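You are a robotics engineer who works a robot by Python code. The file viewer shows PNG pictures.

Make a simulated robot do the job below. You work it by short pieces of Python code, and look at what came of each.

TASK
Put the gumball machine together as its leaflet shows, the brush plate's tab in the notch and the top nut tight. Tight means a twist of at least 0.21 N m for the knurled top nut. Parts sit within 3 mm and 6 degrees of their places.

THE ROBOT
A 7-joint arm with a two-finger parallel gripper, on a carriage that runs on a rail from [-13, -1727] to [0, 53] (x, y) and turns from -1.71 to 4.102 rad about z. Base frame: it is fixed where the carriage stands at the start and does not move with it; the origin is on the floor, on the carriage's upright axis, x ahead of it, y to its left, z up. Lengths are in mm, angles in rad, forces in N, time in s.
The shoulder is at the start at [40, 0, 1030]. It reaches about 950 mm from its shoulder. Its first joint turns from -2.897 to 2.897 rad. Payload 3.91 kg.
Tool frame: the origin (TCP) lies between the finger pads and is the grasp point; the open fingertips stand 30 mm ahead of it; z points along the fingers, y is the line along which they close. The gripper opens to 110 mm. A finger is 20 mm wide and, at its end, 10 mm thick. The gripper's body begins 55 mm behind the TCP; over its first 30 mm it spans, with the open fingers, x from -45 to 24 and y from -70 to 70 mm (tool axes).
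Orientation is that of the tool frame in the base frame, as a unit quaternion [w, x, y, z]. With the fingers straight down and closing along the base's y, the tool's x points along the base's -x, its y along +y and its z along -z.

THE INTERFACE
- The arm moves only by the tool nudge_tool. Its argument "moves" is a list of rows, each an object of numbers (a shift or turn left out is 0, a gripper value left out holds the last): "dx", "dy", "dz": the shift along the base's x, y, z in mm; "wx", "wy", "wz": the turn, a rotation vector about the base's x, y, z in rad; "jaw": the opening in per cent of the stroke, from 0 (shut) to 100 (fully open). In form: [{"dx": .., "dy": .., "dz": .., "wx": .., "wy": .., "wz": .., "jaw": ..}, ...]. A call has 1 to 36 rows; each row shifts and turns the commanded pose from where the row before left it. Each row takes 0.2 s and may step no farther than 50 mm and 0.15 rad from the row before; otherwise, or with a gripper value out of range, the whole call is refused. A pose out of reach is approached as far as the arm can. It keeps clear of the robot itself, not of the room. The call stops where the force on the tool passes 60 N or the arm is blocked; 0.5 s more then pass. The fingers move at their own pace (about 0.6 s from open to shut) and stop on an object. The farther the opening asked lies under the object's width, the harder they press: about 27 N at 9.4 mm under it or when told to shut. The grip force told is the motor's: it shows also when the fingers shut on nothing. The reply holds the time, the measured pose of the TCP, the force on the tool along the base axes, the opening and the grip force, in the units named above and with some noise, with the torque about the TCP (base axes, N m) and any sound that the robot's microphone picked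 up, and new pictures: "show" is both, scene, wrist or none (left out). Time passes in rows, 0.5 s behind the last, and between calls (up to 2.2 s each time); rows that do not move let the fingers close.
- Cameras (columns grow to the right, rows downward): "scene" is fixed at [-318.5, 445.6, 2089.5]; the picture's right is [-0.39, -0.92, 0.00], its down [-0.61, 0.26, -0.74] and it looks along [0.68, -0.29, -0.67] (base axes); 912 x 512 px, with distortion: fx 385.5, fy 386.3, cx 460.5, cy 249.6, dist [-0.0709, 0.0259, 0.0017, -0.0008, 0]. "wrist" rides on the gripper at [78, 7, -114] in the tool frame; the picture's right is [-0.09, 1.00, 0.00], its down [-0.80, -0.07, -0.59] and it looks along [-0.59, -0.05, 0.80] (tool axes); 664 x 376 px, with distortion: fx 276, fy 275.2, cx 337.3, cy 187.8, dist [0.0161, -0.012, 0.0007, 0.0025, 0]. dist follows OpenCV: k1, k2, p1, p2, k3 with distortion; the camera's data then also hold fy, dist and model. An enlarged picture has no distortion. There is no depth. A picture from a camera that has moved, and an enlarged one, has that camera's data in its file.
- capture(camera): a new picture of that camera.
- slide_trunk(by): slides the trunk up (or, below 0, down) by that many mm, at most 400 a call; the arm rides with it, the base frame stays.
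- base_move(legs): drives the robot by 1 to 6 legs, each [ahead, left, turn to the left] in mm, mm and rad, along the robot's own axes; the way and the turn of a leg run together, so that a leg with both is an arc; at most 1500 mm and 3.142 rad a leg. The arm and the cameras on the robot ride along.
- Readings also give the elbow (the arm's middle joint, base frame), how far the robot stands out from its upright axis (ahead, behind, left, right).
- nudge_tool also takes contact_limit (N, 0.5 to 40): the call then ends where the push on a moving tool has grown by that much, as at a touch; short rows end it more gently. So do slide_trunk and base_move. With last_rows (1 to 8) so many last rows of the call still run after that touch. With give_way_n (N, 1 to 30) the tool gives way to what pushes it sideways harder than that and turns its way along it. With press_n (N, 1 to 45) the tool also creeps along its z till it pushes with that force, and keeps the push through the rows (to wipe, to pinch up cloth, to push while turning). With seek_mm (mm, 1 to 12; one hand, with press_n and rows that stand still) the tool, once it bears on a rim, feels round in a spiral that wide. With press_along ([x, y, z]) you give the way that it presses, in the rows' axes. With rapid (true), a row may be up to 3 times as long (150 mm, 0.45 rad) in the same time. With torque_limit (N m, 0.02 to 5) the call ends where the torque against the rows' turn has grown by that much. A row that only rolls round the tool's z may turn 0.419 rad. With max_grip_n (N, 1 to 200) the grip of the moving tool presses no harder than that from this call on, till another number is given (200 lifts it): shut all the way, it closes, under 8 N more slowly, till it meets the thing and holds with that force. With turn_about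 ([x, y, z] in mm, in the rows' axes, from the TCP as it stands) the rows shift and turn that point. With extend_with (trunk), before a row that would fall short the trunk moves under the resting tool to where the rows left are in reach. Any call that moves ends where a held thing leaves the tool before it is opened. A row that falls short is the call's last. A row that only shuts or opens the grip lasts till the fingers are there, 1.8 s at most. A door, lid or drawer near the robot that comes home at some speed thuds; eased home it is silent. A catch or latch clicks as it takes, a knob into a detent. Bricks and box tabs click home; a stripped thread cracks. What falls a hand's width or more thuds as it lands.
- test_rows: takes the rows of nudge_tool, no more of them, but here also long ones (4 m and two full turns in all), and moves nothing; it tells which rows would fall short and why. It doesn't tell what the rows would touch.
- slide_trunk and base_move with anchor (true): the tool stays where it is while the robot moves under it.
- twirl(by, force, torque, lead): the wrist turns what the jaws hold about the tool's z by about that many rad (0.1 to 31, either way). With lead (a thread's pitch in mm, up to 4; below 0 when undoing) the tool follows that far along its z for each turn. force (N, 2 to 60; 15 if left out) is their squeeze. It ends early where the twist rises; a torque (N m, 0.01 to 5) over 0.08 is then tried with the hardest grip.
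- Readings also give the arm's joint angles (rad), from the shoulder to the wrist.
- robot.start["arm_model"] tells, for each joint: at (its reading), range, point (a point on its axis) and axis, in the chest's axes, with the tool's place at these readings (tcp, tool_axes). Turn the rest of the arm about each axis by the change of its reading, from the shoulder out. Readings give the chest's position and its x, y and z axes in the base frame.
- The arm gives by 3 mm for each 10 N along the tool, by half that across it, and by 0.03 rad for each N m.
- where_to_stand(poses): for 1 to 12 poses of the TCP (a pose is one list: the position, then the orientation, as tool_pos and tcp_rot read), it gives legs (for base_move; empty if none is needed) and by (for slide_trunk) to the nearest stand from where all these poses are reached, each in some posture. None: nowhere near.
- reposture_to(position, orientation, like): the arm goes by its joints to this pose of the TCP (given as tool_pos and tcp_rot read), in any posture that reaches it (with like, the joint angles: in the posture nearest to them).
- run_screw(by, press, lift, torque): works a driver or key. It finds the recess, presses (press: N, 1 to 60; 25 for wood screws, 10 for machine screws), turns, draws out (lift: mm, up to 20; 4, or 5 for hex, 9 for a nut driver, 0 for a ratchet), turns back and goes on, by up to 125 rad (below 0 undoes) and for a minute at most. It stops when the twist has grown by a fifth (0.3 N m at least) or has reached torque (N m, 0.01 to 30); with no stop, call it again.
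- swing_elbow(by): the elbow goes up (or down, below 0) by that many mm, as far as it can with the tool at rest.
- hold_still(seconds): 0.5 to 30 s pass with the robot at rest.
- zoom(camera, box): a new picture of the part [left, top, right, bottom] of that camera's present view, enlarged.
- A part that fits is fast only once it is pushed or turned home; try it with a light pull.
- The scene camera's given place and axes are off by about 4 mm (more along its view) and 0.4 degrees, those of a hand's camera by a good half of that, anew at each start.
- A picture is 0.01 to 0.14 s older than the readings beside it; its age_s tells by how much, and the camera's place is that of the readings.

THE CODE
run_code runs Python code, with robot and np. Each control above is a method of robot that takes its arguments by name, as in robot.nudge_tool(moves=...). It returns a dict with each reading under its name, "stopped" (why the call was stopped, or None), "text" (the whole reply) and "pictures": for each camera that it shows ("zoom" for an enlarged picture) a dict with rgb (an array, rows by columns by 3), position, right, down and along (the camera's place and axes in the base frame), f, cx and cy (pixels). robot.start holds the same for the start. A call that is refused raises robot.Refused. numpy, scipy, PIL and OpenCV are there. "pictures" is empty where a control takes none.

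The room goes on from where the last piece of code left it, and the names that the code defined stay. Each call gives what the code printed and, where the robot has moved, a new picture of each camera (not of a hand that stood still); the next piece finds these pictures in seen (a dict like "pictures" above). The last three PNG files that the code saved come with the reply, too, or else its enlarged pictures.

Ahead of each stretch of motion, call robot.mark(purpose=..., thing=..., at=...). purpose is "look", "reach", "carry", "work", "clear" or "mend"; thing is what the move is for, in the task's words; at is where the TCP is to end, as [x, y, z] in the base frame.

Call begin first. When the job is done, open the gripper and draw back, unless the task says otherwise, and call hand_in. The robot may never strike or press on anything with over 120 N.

Request:
begin()

```text
The code runs in /workdir/runs/start0.
t: 0.0
tool_pos: [481.2, 57.1, 1119.6]
tcp_rot: [0.0, 0.0, 1.0, 0.001]
wrist_force: [0.8, 0.2, 0.3]
ft_torque: [0.0, -0.02, 0.02]
grip_width: 109.7
gripper_force: 0.0
joint angles: [0.045, 0.147, 0.194, 1.742, -0.03, 1.257, 0.155]
elbow: [134.3, 3.7, 1401.1]
trunk travel left (down, up): [-475.0, 115.0]
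robot x, y, heading: [2.2, -0.6, 0.004]
stands out: [527.0, 209.0, 285.0, 1938.0]
chest position: [0.1, -0.3, 1030.1]
chest axes: [[1.0, 0.0, 0.0], [0.0, 1.0, 0.0], [0.0, 0.0, 1.0]]
at 0 s; pictures: scene, wrist
```

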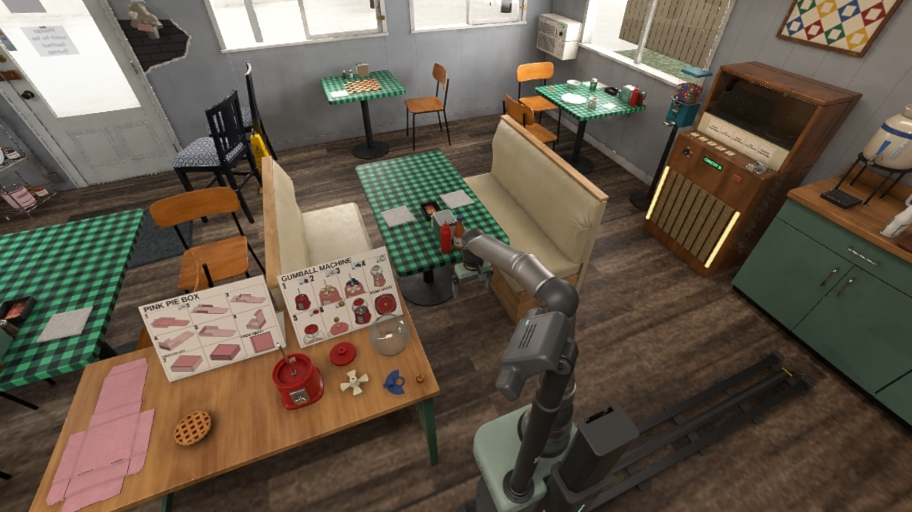

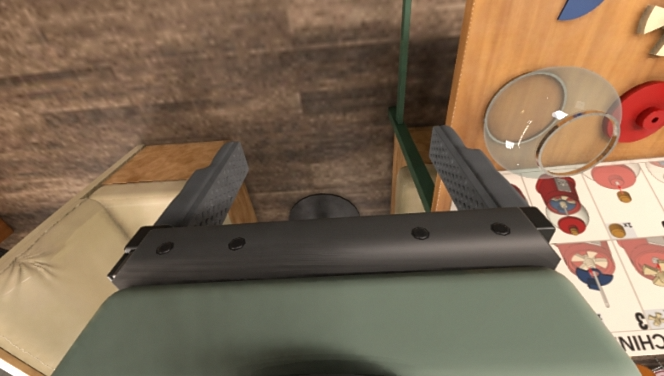

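```python
import cv2, json
from PIL import Image
print({k:v for k,v in robot.start.items() if k not in('pictures',)})
print({k:{kk:vv for kk,vv in v.items() if kk!='rgb'} for k,v in robot.start['pictures'].items()})
r=robot.zoom(camera='scene',box=[270,240,420,350]); z1=r['pictures']['zoom']
print({kk:vv for kk,vv in z1.items() if kk!='rgb'}, z1['rgb'].shape)
r=robot.zoom(camera='scene',box=[260,305,440,420]); z2=r['pictures']['zoom']
```

```text
{'stopped': None, 'text': 't: 0.0\ntool_pos: [481.2, 57.1, 1119.6]\ntcp_rot: [0.0, 0.0, 1.0, 0.001]\nwrist_force: [0.8, 0.2, 0.3]\nft_torque: [0.0, -0.02, 0.02]\ngrip_width: 109.7\ngripper_force: 0.0\njoint angles: [0.045, 0.147, 0.194, 1.742, -0.03, 1.257, 0.155]\nelbow: [134.3, 3.7, 1401.1]\ntrunk travel left (down, up): [-475.0, 115.0]\nrobot x, y, heading: [2.2, -0.6, 0.004]\nstands out: [527.0, 209.0, 285.0, 1938.0]\nchest position: [0.1, -0.3, 1030.1]\nchest axes: [[1.0, 0.0, 0.0], [0.0, 1.0, 0.0], [0.0, 0.0, 1.0]]', 't': 0.0, 'tool_pos': [481.2, 57.1, 1119.6], 'tcp_rot': [0.0, 0.0, 1.0, 0.001], 'wrist_force': [0.8, 0.2, 0.3], 'ft_torque': [0.0, -0.02, 0.02], 'grip_width': 109.7, 'gripper_force': 0.0, 'joint angles': [0.045, 0.147, 0.194, 1.742, -0.03, 1.257, 0.155], 'elbow': [134.3, 3.7, 1401.1], 'trunk travel left (down, up)': [-475.0, 115.0], 'robot x, y, heading': [2.2, -0.6, 0.004], 'stands out': [527.0, 209.0, 285.0, 1938.0], 'chest position': [0.1, -0.3, 1030.1], 'chest axes': [[1.0, 0.0, 0.0], [0.0, 1.0, 0.0], [0.0, 0.0, 1.0]], 'arm_model': {'at': [0.04485, 0.14608, 0.19356, 1.74184, -0.0295, 1.25611, 0.15586], 'range': [[-2.86234, 2.86234], [-1.46608, 2.05949], [-2.56563, 2.56563], [0.03491, 2.56563], [-2.86234, 2.86234], [-2.00713, 2.00713], [-3.00197, 3.00197]], 'point': [[40.0, 0.0, -160.0], [40.0, 0.0, 0.0],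 [56.6, -0.7, 112.8], [132.3, 3.1, 370.5], [252.2, 20.8, 370.9], [482.2, 56.9, 295.1], [482.2, 56.9, 225.1]], 'axis': [[0.0, 0.0, -1.0], [0.0449, 0.999, 0.0], [0.1455, -0.0065, 0.9893], [-0.146, 0.9889, 0.028], [0.9395, 0.1475, -0.3093], [-0.1551, 0.9879, -0.0001], [0.0002, -0.0001, -1.0]], 'slides': [False, False, False, False, False, False, False], 'tcp': [482.2, 56.9, 90.1], 'tool_axes': [[-1.0, 0.0001, -0.0002], [0.0001, 1.0, -0.0001], [0.0002, -0.0001, -1.0]]}}
{'scene': {'position': array([-318.5,  445.6, 2089.5]), 'right': array([-0.392, -0.92 ,  0.   ]), 'down': array([-0.6148,  0.262 , -0.7439]), 'along': array([ 0.6844, -0.2916, -0.6683]), 'f': 385.5, 'cx': 460.5, 'cy': 249.6, 'fy': 386.3, 'dist': array([-0.0709,  0.0259,  0.0017, -0.0008,  0.    ]), 'model': 'radial', 'age_s': 0.032}, 'wrist': {'position': array([ 403.7,   62.8, 1233.9]), 'right': array([0.0874, 0.9962, 0.001 ]), 'down': array([ 0.8004, -0.0709,  0.5952]), 'along': array([ 0.593 , -0.0511, -0.8035]), 'f': 276.0, 'cx': 337.3, 'cy': 187.8, 'fy': 275.2, 'dist': array([ 0.0161, -0.012 ,  0.0007,  0.0025,  0.    ]), 'model': 'radial', 'age_s': 0.028}}
{'position': array([-318.5,  445.6, 2089.5]), 'right': array([-0.392, -0.92 ,  0.   ]), 'down': array([-0.6148,  0.262 , -0.7439]), 'along': array([ 0.6844, -0.2916, -0.6683]), 'f': 1771.6, 'cx': 994.7, 'cy': 45.4, 'age_s': 0.032} (514, 912, 3)
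at 0 s; pictures: 002_zoom.png, 003_zoom.png
```

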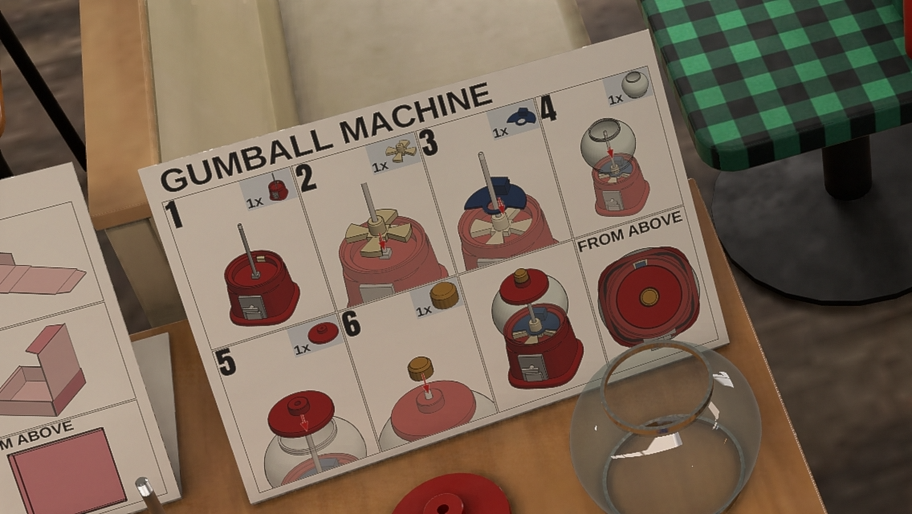

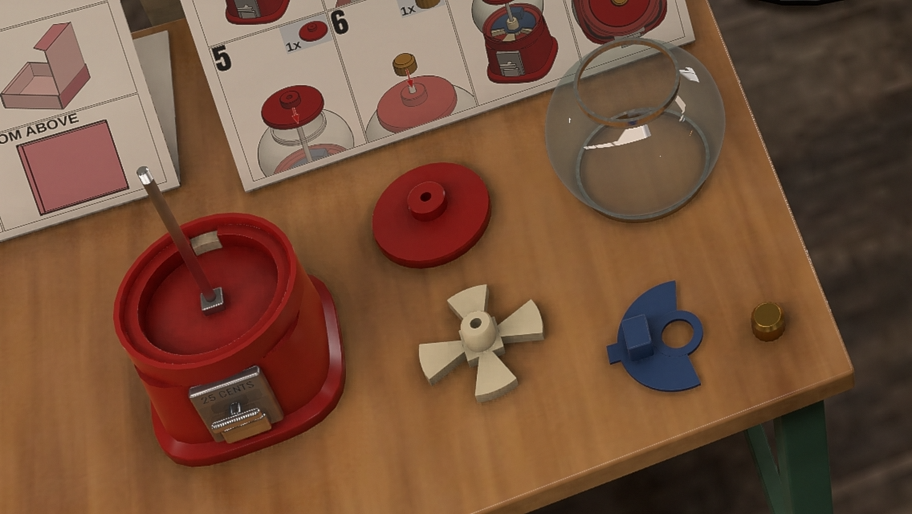

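```python
r=robot.zoom(camera='scene',box=[278,262,348,322]); 
r=robot.zoom(camera='scene',box=[325,250,395,310]); 
r=robot.zoom(camera='scene',box=[325,285,405,335]); 
```

```text
at 0 s; pictures: 004_zoom.png, 005_zoom.png, 006_zoom.png
```

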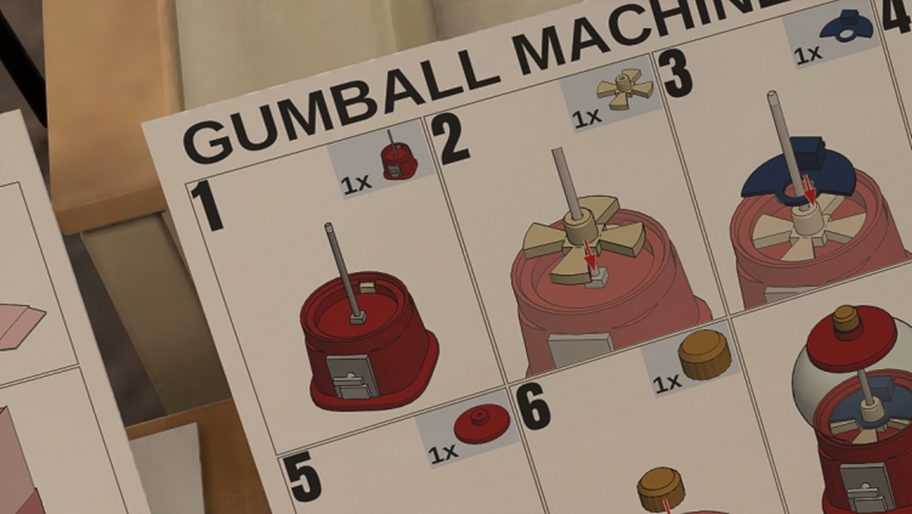

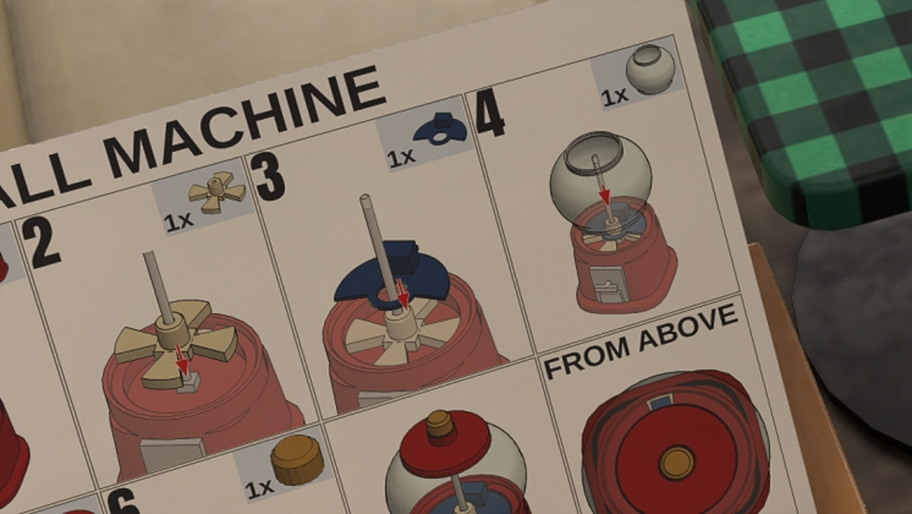

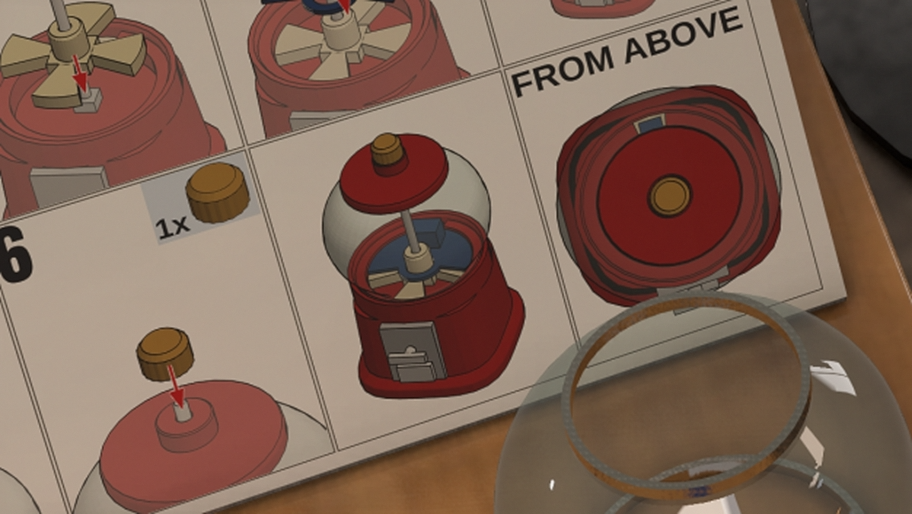

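```python
zb=robot.zoom(camera='scene',box=[262,338,338,414])['pictures']['zoom']
zw=robot.zoom(camera='scene',box=[335,360,435,402])['pictures']['zoom']
zg=robot.zoom(camera='scene',box=[325,310,420,370])['pictures']['zoom']
for z in (zb,zw,zg): print(z['f'],z['cx'],z['cy'],z['rgb'].shape)
```

```text
2505.8 1519.1 -578.4 (514, 912, 3)
3453.5 1141.3 -930.1 (514, 912, 3)
3231.7 1201.3 -506.0 (514, 912, 3)
at 0 s; pictures: 007_zoom.png, 008_zoom.png, 009_zoom.png
```

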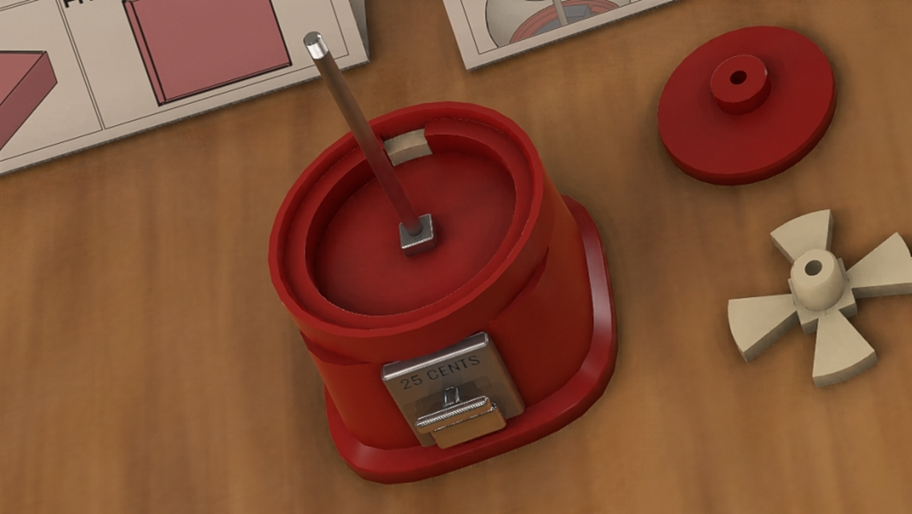

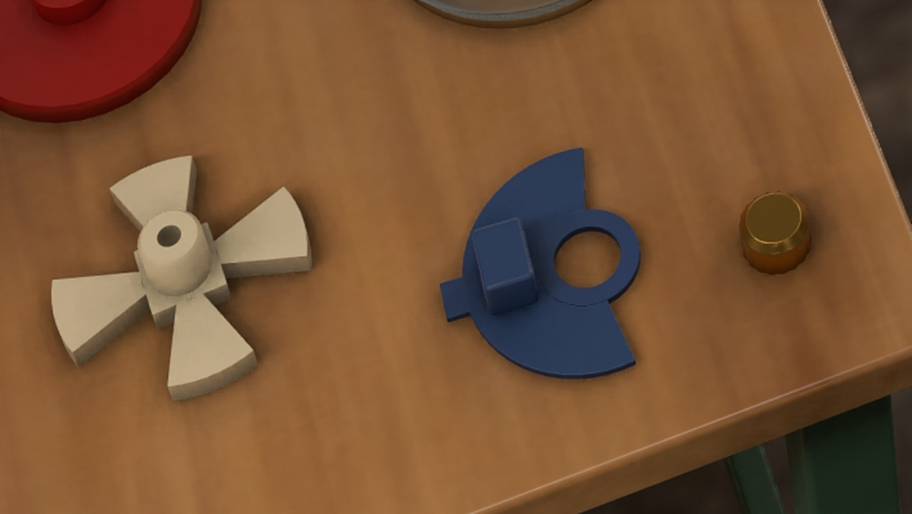

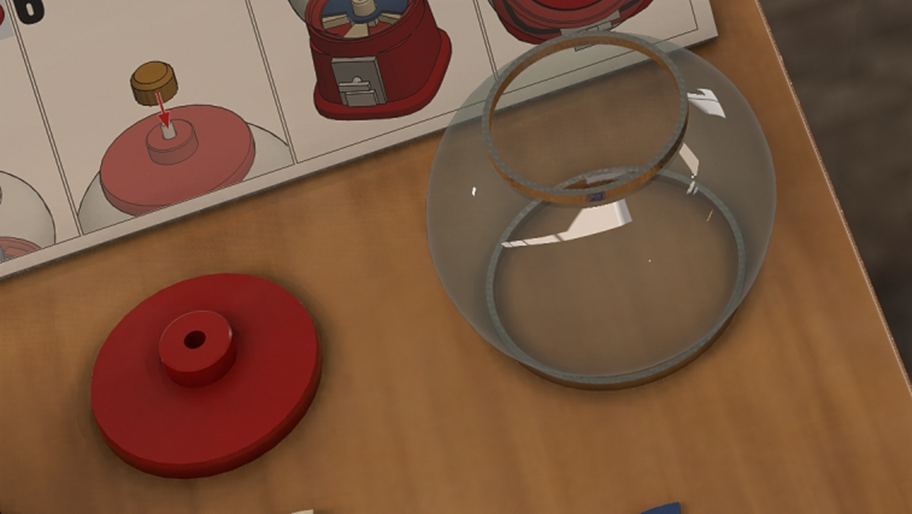

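```python
S0=robot.start['pictures']['scene']; W0=robot.start['pictures']['wrist']
def Rc(c): return np.array([c['right'],c['down'],c['along']],float)
def Kd(c):
    K=np.array([[c['f'],0,c['cx']],[0,c.get('fy',c['f']),c['cy']],[0,0,1]],float)
    return K,np.array(c.get('dist',np.zeros(5)),float)
def ray(c,u,v):
    K,d=Kd(c)
    p=cv2.undistortPoints(np.array([[[u,v]]],float),K,d)[0,0]
    w=Rc(c).T@np.array([p[0],p[1],1.0]); return np.array(c['position'],float),w/np.linalg.norm(w)
def onz(c,u,v,z):
    o,w=ray(c,u,v); return o+w*(z-o[2])/w[2]
def proj(c,P):
    P=np.atleast_2d(np.array(P,float)); K,d=Kd(c)
    q=(P-np.array(c['position']))@Rc(c).T
    uv,_=cv2.projectPoints(q,np.zeros(3),np.zeros(3),K,d); return uv[:,0,:]
def tri(*obs):
    A=np.zeros((3,3));b=np.zeros(3);rs=[]
    for c,u,v in obs:
        o,w=ray(c,u,v);M=np.eye(3)-np.outer(w,w);A+=M;b+=M@o;rs.append((o,M))
    P=np.linalg.solve(A,b); return P,[round(float(np.linalg.norm(M@(P-o))),2) for o,M in rs]
wz1=robot.zoom(camera='wrist',box=[464,0,664,113])['pictures']['zoom']
wz2=robot.zoom(camera='wrist',box=[454,60,664,190])['pictures']['zoom']
for z in (wz1,wz2): print(z['f'],z['cx'],z['cy'],z['rgb'].shape)
```

```text
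899.7 -406.7 619.4 (377, 664, 3)
795.6 -304.1 370.3 (377, 664, 3)
at 0 s; pictures: 010_zoom.png, 011_zoom.png
```

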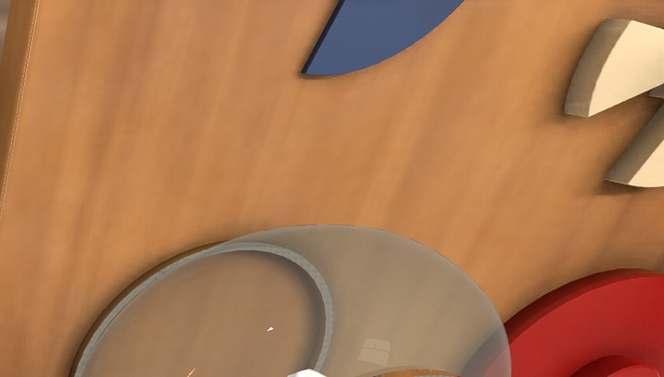

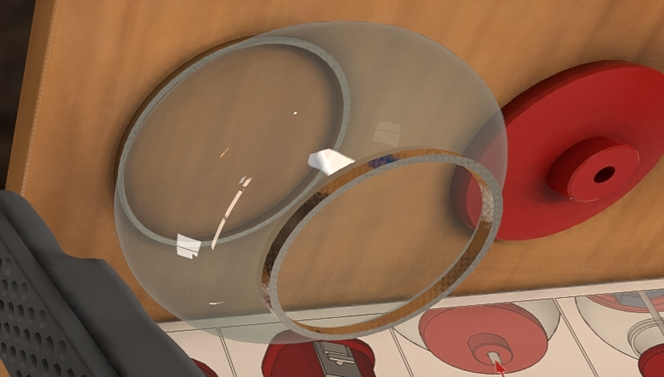

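```python
print('lid hole',tri((zg,195,339),(wz2,604,175)))
print('plate corner',tri((zw,583,149),(wz1,302,72)))
print('wheel corner',tri((zw,285,187),(wz1,588,117)),tri((zw,310,256),(wz1,632,21)))
print('globe top',tri((zg,584,114),(wz2,382,243)))
print('globe bot',tri((zg,616,275),(wz2,234,142)))
```

```text
lid hole (array([619.99669941, 537.37822198, 828.89322765]), [3.99, 3.99])
plate corner (array([472.71692652, 356.14392394, 799.29808628]), [4.58, 4.58])
wheel corner (array([498.0374753 , 474.11074328, 809.10411477]), [3.92, 3.92]) (array([463.92013443, 471.60748573, 809.78177543]), [3.6, 3.6])
globe top (array([597.28343596, 350.66798558, 922.65920293]), [5.49, 5.49])
globe bot (array([595.88325837, 350.71588848, 803.10994722]), [5.17, 5.17])
at 0 s; pictures: none, as the robot has not moved
```

```python
np.set_printoptions(precision=1,suppress=True,linewidth=150)
T=797
def fitcirc(c,pts,z):
    P=np.array([onz(c,u,v,z)[:2] for u,v in pts])
    A=np.c_[2*P,np.ones(len(P))]; s=np.linalg.lstsq(A,(P**2).sum(1),rcond=None)[0]
    r=np.sqrt(s[2]+s[0]**2+s[1]**2); return s[:2],r,np.abs(np.linalg.norm(P-s[:2],axis=1)-r).max()
print('wheel hole',onz(zw,168,236,T+34))
for p in [(110,188),(192,156),(285,187),(310,256),(254,352),(168,387),(73,351),(52,281)]: print(onz(zw,*p,T+11))
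print('plate ring',onz(zw,588,258,T+3),fitcirc(zw,[(555,258),(588,227),(621,255),(588,288)],T+3))
for p in [(583,149),(636,362),(440,284),(447,317),(473,229),(519,218),(533,277),(486,288)]: print(p,onz(zw,*p,T+3),onz(zw,*p,T+23))
print('nut',onz(zw,774,217,T+20),fitcirc(zw,[(746,218),(774,194),(803,217),(775,241)],T+20))
print('globe top',fitcirc(zg,[(482,125),(597,31),(688,100),(580,197)],T+125))
print('globe bot',fitcirc(zg,[(486,290),(610,167),(746,262),(600,384)],T+6))
print('lid',fitcirc(zg,[(91,385),(230,273),(320,345),(180,464)],T+12),fitcirc(zg,[(159,345),(200,310),(232,337),(192,372)],T+30))
for z in (880,890,900,910,920):
    print(z,'base rim',fitcirc(zb,[(269,255),(450,101),(545,190),(365,335)],z), onz(zb,417,230,z-15))
for z in (1000,1020,1040,1060,1080): print(z,onz(zb,313,39,z))
print('base foot',[onz(zb,*p,T) for p in [(395,484),(560,430),(617,320),(570,197),(330,430)]])
print('table',[onz(S0,*p,T) for p in [(440,390),(410,305),(85,365),(40,505)]])
print('leaflet',[onz(S0,*p,T) for p in [(301,349),(404,313)]])
```

```text
wheel hole [485.3 522.5 831. ]
[530.6 541.4 808. ]
[532.  507.7 808. ]
[503.1 475.6 808. ]
[468.9 473.1 808. ]
[437.1 502.6 808. ]
[435.9 536.6 808. ]
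[465.4 568.  808. ]
[498.6 570.4 808. ]
plate ring [428.9 370.2 800. ] (array([429.2, 370.1]), np.float64(13.35562799478355), np.float64(0.07733732257060844))
(583, 149) [477.  358.3 800. ] [464.7 359.6 820. ]
(636, 362) [378.6 365.3 800. ] [367.8 366.5 820. ]
(440, 284) [441.3 428.  800. ] [429.5 428.3 820. ]
(447, 317) [426.4 429.  800. ] [414.8 429.3 820. ]
(473, 229) [459.6 409.6 800. ] [447.5 410.2 820. ]
(519, 218) [457.  391.1 800. ] [445.  391.9 820. ]
(533, 277) [429.6 392.9 800. ] [418.  393.7 820. ]
(486, 288) [432.4 411.5 800. ] [420.7 412.  820. ]
nut [407.  297.2 817. ] (array([406.7, 297.1]), np.float64(10.932037102594446), np.float64(0.5533069674015998))
globe top (array([605.5, 350.3]), np.float64(45.58278713407772), np.float64(0.13649624428477836))
globe bot (array([603.9, 351.3]), np.float64(60.56451018339561), np.float64(0.051592261500672976))
lid (array([623.4, 537.6]), np.float64(50.49611911337456), np.float64(0.42755896432296225)) (array([625.3, 538.3]), np.float64(16.270198133477887), np.float64(0.10189122181812493))
880 base rim (array([570.2, 711.8]), np.float64(69.59003922453185), np.float64(0.5311646310695011)) [569.2 711.9 865. ]
890 base rim (array([562.8, 709.6]), np.float64(69.01467718050917), np.float64(0.5267730260176791)) [562.  709.8 875. ]
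900 base rim (array([555.5, 707.4]), np.float64(68.43931513649191), np.float64(0.5223814209712856)) [554.7 707.6 885. ]
910 base rim (array([548.1, 705.2]), np.float64(67.86395309246393), np.float64(0.5179898159139498)) [547.5 705.4 895. ]
920 base rim (array([540.8, 703. ]), np.float64(67.28859104844355), np.float64(0.5135982108650836)) [540.2 703.2 905. ]
1000 [ 604.7  721.7 1000. ]
1020 [ 587.7  716.6 1020. ]
1040 [ 570.8  711.5 1040. ]
1060 [ 553.9  706.4 1060. ]
1080 [ 536.9  701.4 1080. ]
base foot [array([469.3, 750.7, 797. ]), array([465.6, 667.3, 797. ]), array([518. , 630.2, 797. ]), array([605.9, 644. , 797. ]), array([513.6, 780.1, 797. ])]
table [array([341.4, 244.3, 797. ]), array([761.2, 223.4, 797. ]), array([ 964.4, 1489.9,  797. ]), array([ 457.7, 1468.3,  797. ])]
leaflet [array([713.9, 689.4, 797. ]), array([729.2, 260.3, 797. ])]
at 0 s; pictures: none, as the robot has not moved
```

```python
from scipy.spatial.transform import Rotation as Rot
def q2R(q): return Rot.from_quat([q[1],q[2],q[3],q[0]]).as_matrix()
def R2q(R):
    q=Rot.from_matrix(R).as_quat(); return [float(q[3]),float(q[0]),float(q[1]),float(q[2])]
R0=np.diag([-1.,1,-1])
def Rz(a): return Rot.from_rotvec([0,0,a]).as_matrix()
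def Ry(a): return Rot.from_rotvec([0,a,0]).as_matrix()
def Rt(yaw,tilt=0): return Rz(yaw)@Ry(-tilt)@R0   # tilt>0: fingers lean toward heading 'yaw'
print(Rt(0,0.5))
for nm,p in [('rodtop',[548,705,1100]),('rodlow',[548,705,920]),('lid',[622,537,822]),('globe',[600,350,915]),('wheel',[485,522,822]),('plate',[432,402,815]),('nut',[407,297,810])]:
    for t in (0,0.3,0.5,0.8):
        try:
            r=robot.where_to_stand(poses=[p+R2q(Rt(0.87,t))]); print(nm,t,r['text'].replace('\n',' | ')[:200])
        except Exception as e: print(nm,t,'ERR',e)
```

```text
[[-0.9  0.   0.5]
 [ 0.   1.   0. ]
 [-0.5  0.  -0.9]]
rodtop 0 legs: None | by: None
rodtop 0.3 legs: None | by: None
rodtop 0.5 legs: None | by: None
rodtop 0.8 legs: [[0.4, 57.0, 0.0]] | by: 100.0
rodlow 0 legs: None | by: None
rodlow 0.3 legs: None | by: None
rodlow 0.5 legs: None | by: None
rodlow 0.8 legs: [[0.4, 57.0, 0.0]] | by: 0.0
lid 0 legs: None | by: None
lid 0.3 legs: [[0.4, 57.0, 0.0]] | by: 0.0
lid 0.5 legs: [[0.4, 57.0, 0.0]] | by: 0.0
lid 0.8 legs: [[0.4, 57.0, 0.0]] | by: 0.0
globe 0 legs: [[0.4, 57.0, 0.0]] | by: 100.0
globe 0.3 legs: [[0.4, 57.0, 0.0]] | by: 0.0
globe 0.5 legs: [] | by: 0.0
globe 0.8 legs: [] | by: 0.0
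wheel 0 legs: [[0.4, 57.0, 0.0]] | by: 0.0
wheel 0.3 legs: [[0.4, 57.0, 0.0]] | by: 0.0
wheel 0.5 legs: [] | by: 0.0
wheel 0.8 legs: [] | by: 0.0
plate 0 legs: [] | by: 0.0
plate 0.3 legs: [] | by: 0.0
plate 0.5 legs: [] | by: 0.0
plate 0.8 legs: [] | by: 0.0
nut 0 legs: [] | by: 0.0
nut 0.3 legs: [] | by: 0.0
nut 0.5 legs: [] | by: 0.0
nut 0.8 legs: [] | by: 0.0
at 0 s; pictures: scene, wrist
```

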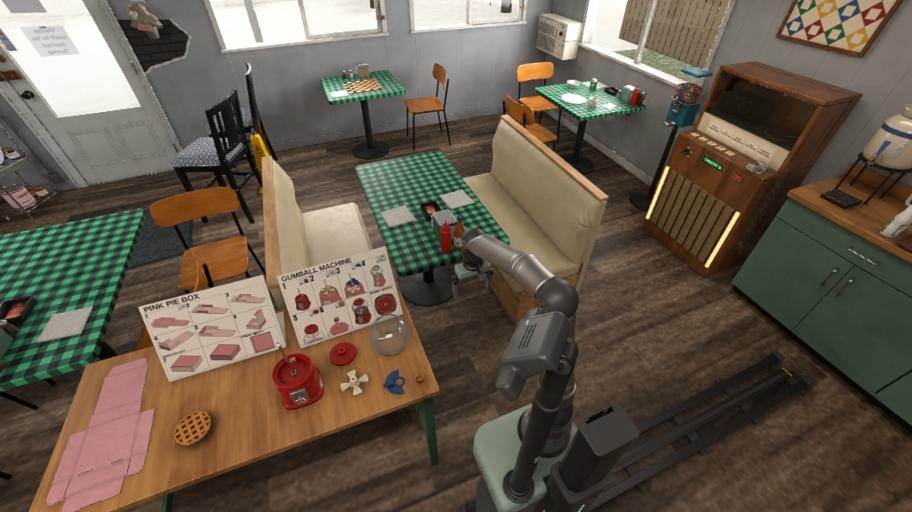

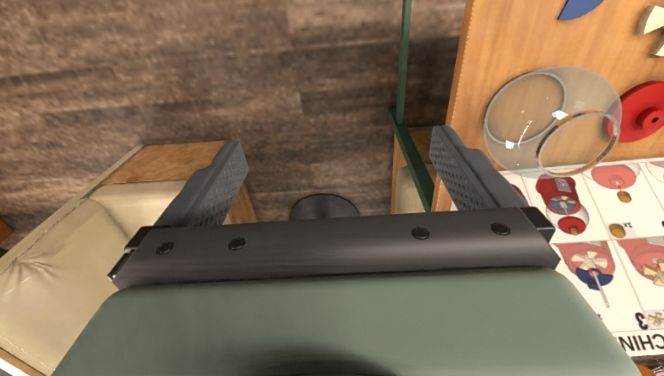

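```python
zh=robot.zoom(camera='scene',box=[435,222,515,305])['pictures']['zoom']
print(zh['f'],zh['cx'],zh['cy'])
tp=np.array(robot.start['tool_pos']);Rr=q2R(robot.start['tcp_rot'])
pts={'tcp':[0,0,0],'tipL':[0,55,30],'tipR':[0,-55,30],'cam':[78,7,-114],'b1':[24,70,-55],'b2':[24,-70,-55],'b3':[-45,70,-55],'fl':[0,0,-135],'wr':[0,0,-205]}
im=zh['rgb'].copy()
for k,p in pts.items():
    u,v=proj(zh,tp+Rr@np.array(p,float))[0]; cv2.circle(im,(int(u),int(v)),3,(255,0,0),-1); cv2.putText(im,k,(int(u)+4,int(v)),0,0.4,(255,255,0),1)
Image.fromarray(zh['rgb']).resize((1368,771),Image.LANCZOS).save('a.png');Image.fromarray(im).save('b.png')
zr=robot.zoom(camera='scene',box=[420,220,680,512])['pictures']['zoom'];Image.fromarray(zr['rgb']).save('c.png')
```

```text
2386.1 365.7 170.7
at 0 s; pictures: a.png, b.png, c.png
```

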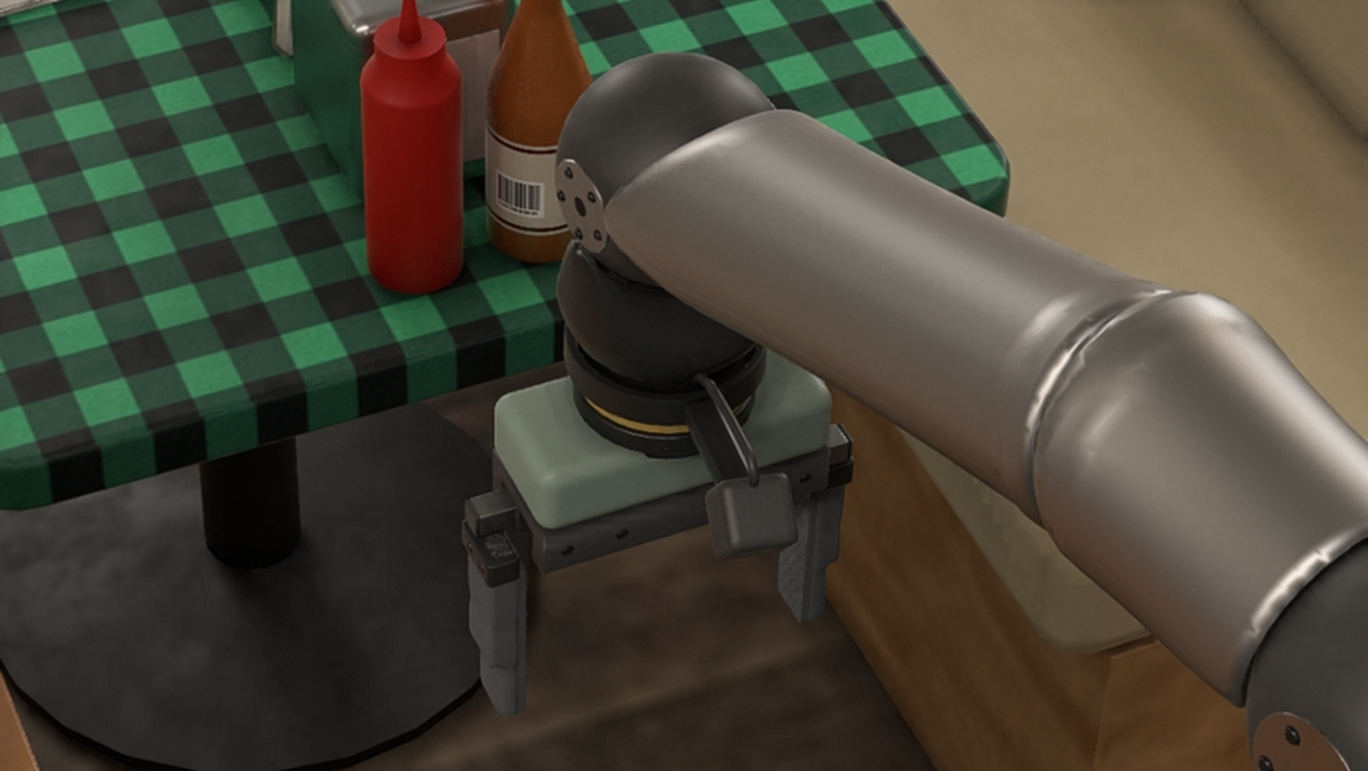

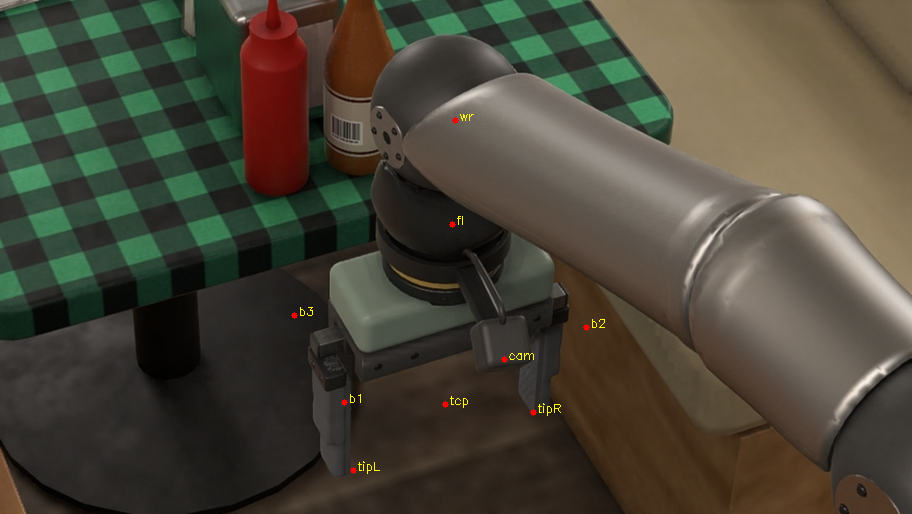

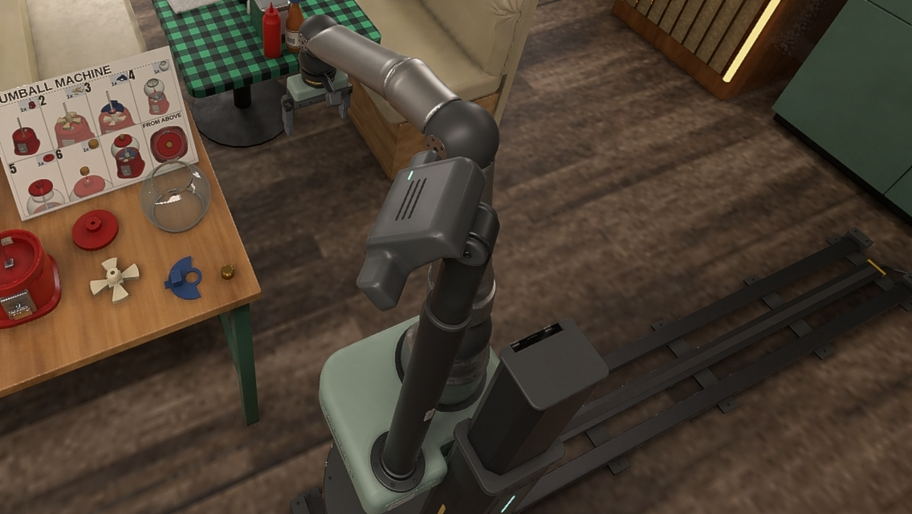

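```python
import time
from scipy.optimize import least_squares
AM=robot.start['arm_model']
AQ=np.array(AM['at']);AP=np.array(AM['point']);AA=np.array(AM['axis']);AA/=np.linalg.norm(AA,axis=1)[:,None];ALIM=np.array(AM['range'])
ATR=np.array(AM['tool_axes']).T; ATP=np.array(AM['tcp'])
def fk(q,chest=(0,53,1030),hd=0.87):
    R=Rz(hd);t=np.array(chest,float);pts=[]
    for i in range(7):
        pts.append(R@AP[i]+t)
        Ri=Rot.from_rotvec(AA[i]*(q[i]-AQ[i])).as_matrix()
        t=t+R@(AP[i]-Ri@AP[i]);R=R@Ri
    return R@ATP+t,R@ATR,pts
def ik(p,R,q0,chest=(0,53,1030),hd=0.87,w=0.02):
    def f(q):
        P,RR,_=fk(q,chest,hd)
        return np.r_[(P-p)/10,Rot.from_matrix(RR@R.T).as_rotvec()*30,w*(q-q0)]
    s=least_squares(f,np.clip(q0,ALIM[:,0]+1e-3,ALIM[:,1]-1e-3),bounds=(ALIM[:,0],ALIM[:,1]))
    return s.x,np.linalg.norm(s.fun[:3])*10,np.linalg.norm(s.fun[3:6])/30
def simpath(wps,q,chest=(0,53,1030),hd=0.87,n=12):
    p,R,_=fk(q,chest,hd)
    for nm,p1,R1 in wps:
        p1=np.array(p1,float);rv=Rot.from_matrix(R1@R.T).as_rotvec();me=0
        for k in range(1,n+1):
            q,e,er=ik(p+(p1-p)*k/n,Rot.from_rotvec(rv*k/n).as_matrix()@R,q,chest,hd);me=max(me,e)
        p,R=p1,R1
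        print(nm,np.round(q,2).tolist(),'err',round(me,1),'elbow',fk(q,chest,hd)[2][3])
    return q
d=np.deg2rad
for zc in (1030,1130):
  print(zc)
  q=simpath([('A',[420,560,1080],Rt(d(50),d(45))),('wheel',[475,510,835],Rt(d(50),d(45))),('up',[475,510,1100],Rt(d(50),d(45))),('rod',[538,693,1110],Rt(d(48),d(45))),('down',[538,693,930],Rt(d(48),d(45))),
   ('up',[480,630,1000],Rt(d(48),d(45))),('plate',[430,385,822],Rt(d(85),d(55))),('up',[450,480,1100],Rt(d(50),d(55))),('rod',[560,705,1100],Rt(d(-3),d(55))),('down',[560,705,930],Rt(d(-3),d(55)))],AQ,chest=(0,53,zc))
print('square',[onz(zb,*p,895) for p in [(399,226),(430,213),(433,236),(402,249)]])
print('notch',[onz(zb,*p,900) for p in [(384,141),(423,127),(431,153),(392,167)]])
print('coin',[onz(zb,*p,880) for p in [(381,366),(485,331)]])
```

```text
1030
A [0.08, 0.3, 0.1, 1.83, -0.16, 0.23, 0.15] err 0.0 elbow [ 126.5  191.7 1382.1]
wheel [0.2, 0.74, 0.07, 1.95, -0.23, -0.33, 0.08] err 0.0 elbow [ 246.7  260.9 1286.1]
up [0.57, 0.32, 0.52, 1.79, -0.19, 0.3, 0.02] err 0.0 elbow [ 162.8  145.  1381.1]
rod [0.13, 0.78, 0.3, 0.98, -0.38, 0.64, 0.25] err 0.0 elbow [ 234.8  288.5 1275.2]
down [0.06, 0.92, 0.13, 1.2, -0.45, 0.26, 0.4] err 0.0 elbow [ 247.5  321.6 1230. ]
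up [0.05, 0.61, 0.1, 1.57, -0.44, 0.19, 0.44] err 0.0 elbow [ 193.3  268.  1319.3]
plate [0.92, 0.82, 0.44, 2.14, -1.41, -0.59, 0.2] err 0.0 elbow [ 327.5   83.3 1264. ]
up [0.81, 0.22, 0.72, 2.03, -0.85, -0.01, 0.67] err 0.0 elbow [ 133.2  114.9 1395.1]
rod [-0.11, 1.24, 0.72, 0.2, -1.57, 1.33, 1.19] err 6.2 elbow [ 211.9  403.1 1125. ]
down [0.05, 1.35, 0.87, 0.6, -1.84, 1.27, 1.58] err 3.9 elbow [ 260.6  379.  1087.9]
1130
A [-0.03, 0.44, -0.03, 1.93, -0.2, -0.02, 0.22] err 0.0 elbow [ 147.9  237.1 1457.6]
wheel [0.1, 0.97, -0.06, 1.88, -0.27, -0.51, 0.17] err 0.0 elbow [ 267.3  315.8 1313.1]
up [0.42, 0.43, 0.34, 1.91, -0.43, 0.05, 0.25] err 0.0 elbow [ 192.8  177.7 1460.2]
rod [0.11, 0.83, 0.22, 1.14, -0.42, 0.41, 0.33] err 0.0 elbow [ 241.6  301.2 1357.7]
down [0.0, 1.07, 0.02, 1.2, -0.45, 0.09, 0.46] err 0.0 elbow [ 252.4  352.8 1278.3]
up [-0.08, 0.76, -0.09, 1.62, -0.42, -0.02, 0.5] err 0.0 elbow [ 197.2  317.4 1378.5]
plate [0.46, 1.03, -0.09, 2.03, -1.18, -1.0, 0.13] err 0.0 elbow [ 342.8  218.9 1294.2]
up [0.12, 0.34, -0.05, 2.13, -0.5, -0.32, 0.39] err 0.0 elbow [ 145.4  191.7 1476.1]
rod [-0.41, 1.35, -1.17, 0.52, 0.3, 1.0, 1.1] err 0.0 elbow [ 166.2  431.7 1200. ]
down [-0.42, 1.59, -1.18, 0.53, 0.31, 0.86, 1.29] err 0.0 elbow [ 166.2  438.1 1109.8]
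square [array([553.6, 713.9, 895. ]), array([555.1, 698.2, 895. ]), array([540.5, 698. , 895. ]), array([539.1, 713.6, 895. ])]
notch [array([606.1, 715.9, 900. ]), array([606.8, 695.8, 900. ]), array([588.5, 693.3, 900. ]), array([587.9, 713.2, 900. ])]
coin [array([485.7, 732.5, 880. ]), array([484.7, 681.7, 880. ])]
at 0 s; pictures: none, as the robot has not moved
```

```python
LOG=[]
def st(r):
    global LAST
    LAST=r;LOG.append({k:v for k,v in r.items() if k!='pictures'})
    print('t',r['t'],'pos',r['tool_pos'],'q',r['tcp_rot'],'F',r['wrist_force'],'T',r['ft_torque'],'w',r['grip_width'],'gf',r['gripper_force'],'stop',r['stopped'])
    print('   J',r['joint angles'],'chest',r['chest position'],'elbow',r['elbow'])
    return r
robot.mark(purpose='reach',thing='dispensing wheel',at=[475,510,838])
r=st(robot.base_move(legs=[[0.4,57,0],[0,0,0.9]]))
print(r['text'])
```

```text
t 3.3 pos [265.7, 463.7, 1119.2] q [0.0, -0.425, 0.905, -0.001] F [0.0, -0.6, 0.3] T [0.0, -0.02, 0.0] w 109.7 gf 0.0 stop None
   J [0.045, 0.147, 0.194, 1.742, -0.03, 1.257, 0.155] chest [0.2, 57.4, 1030.0] elbow [83.2, 160.5, 1403.3]
t: 3.3
tool_pos: [265.7, 463.7, 1119.2]
tcp_rot: [0.0, -0.425, 0.905, -0.001]
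wrist_force: [0.0, -0.6, 0.3]
ft_torque: [0.0, -0.02, 0.0]
grip_width: 109.7
gripper_force: 0.0
joint angles: [0.045, 0.147, 0.194, 1.742, -0.03, 1.257, 0.155]
elbow: [83.2, 160.5, 1403.3]
trunk travel left (down, up): [-475.0, 115.0]
robot x, y, heading: [-1.0, 58.6, 0.881]
stands out: [527.0, 1617.0, 286.0, 1355.0]
chest position: [0.2, 57.4, 1030.0]
chest axes: [[0.6394, 0.7689, 0.0002], [-0.7689, 0.6394, -0.0002], [-0.0003, 0.0, 1.0]]
at 3 s; pictures: scene, wrist
```

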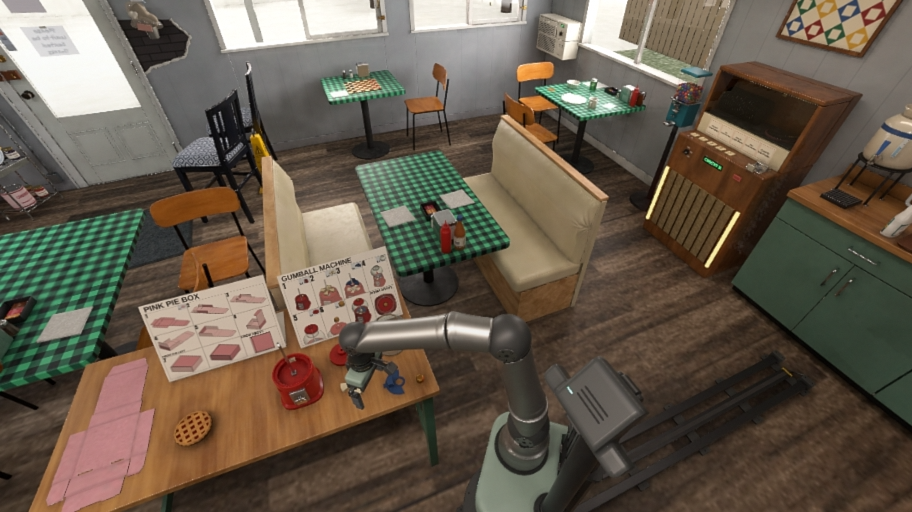

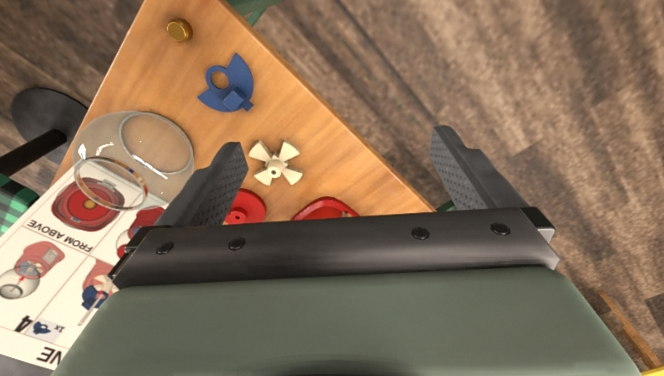

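```python
PIC={'S0':S0,'W0':W0,'zb':zb,'zw':zw,'zg':zg,'wz1':wz1,'wz2':wz2,'zh':zh}
CAM={'S0':'s','zb':'s','zw':'s','zg':'s','zh':'s','W0':'w0','wz1':'w0','wz2':'w0'}
POSE={'w0':robot.start}
def Z(name,cam,box,pose=None):
    r=robot.zoom(camera=cam,box=[int(b) for b in box]);z=r['pictures']['zoom'];PIC[name]=z;CAM[name]='s' if cam=='scene' else pose
    return z
def show(name,fn,s=2,marks=None):
    im=PIC[name]['rgb'] if isinstance(name,str) else name
    im=cv2.resize(im,None,fx=s,fy=s,interpolation=cv2.INTER_CUBIC)
    if marks is not None:
        for u,v in marks: cv2.circle(im,(int(round((u+.5)*s-.5)),int(round((v+.5)*s-.5))),1,(0,255,0),-1)
    Image.fromarray(im).save(fn)
POSE['w1']=LAST;PIC['W1']=seen['wrist'];CAM['W1']='w1'
Z('w1a','wrist',[150,10,300,120],'w1');Z('w1b','wrist',[205,130,345,235],'w1');Z('w1c','wrist',[55,100,215,220],'w1')
for k,f in zip(['w1a','w1b','w1c'],'abc'): show(k,f+'.png'); print(k,{kk:vv for kk,vv in PIC[k].items() if kk!='rgb'})
```

```text
w1a {'position': array([ 210.6,  409.2, 1234.1]), 'right': array([-0.7,  0.7, -0. ]), 'down': array([0.6, 0.6, 0.6]), 'along': array([ 0.4,  0.4, -0.8]), 'f': 942.1, 'cx': 716.2, 'cy': 608.8, 'age_s': 0.039}
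w1b {'position': array([ 210.6,  409.2, 1234.1]), 'right': array([-0.7,  0.7, -0. ]), 'down': array([0.6, 0.6, 0.6]), 'along': array([ 0.4,  0.4, -0.8]), 'f': 988.0, 'cx': 555.0, 'cy': 207.3, 'age_s': 0.039}
w1c {'position': array([ 210.6,  409.2, 1234.1]), 'right': array([-0.7,  0.7, -0. ]), 'down': array([0.6, 0.6, 0.6]), 'along': array([ 0.4,  0.4, -0.8]), 'f': 860.9, 'cx': 965.6, 'cy': 276.0, 'age_s': 0.039}
at 3 s; pictures: a.png, b.png, c.png
```

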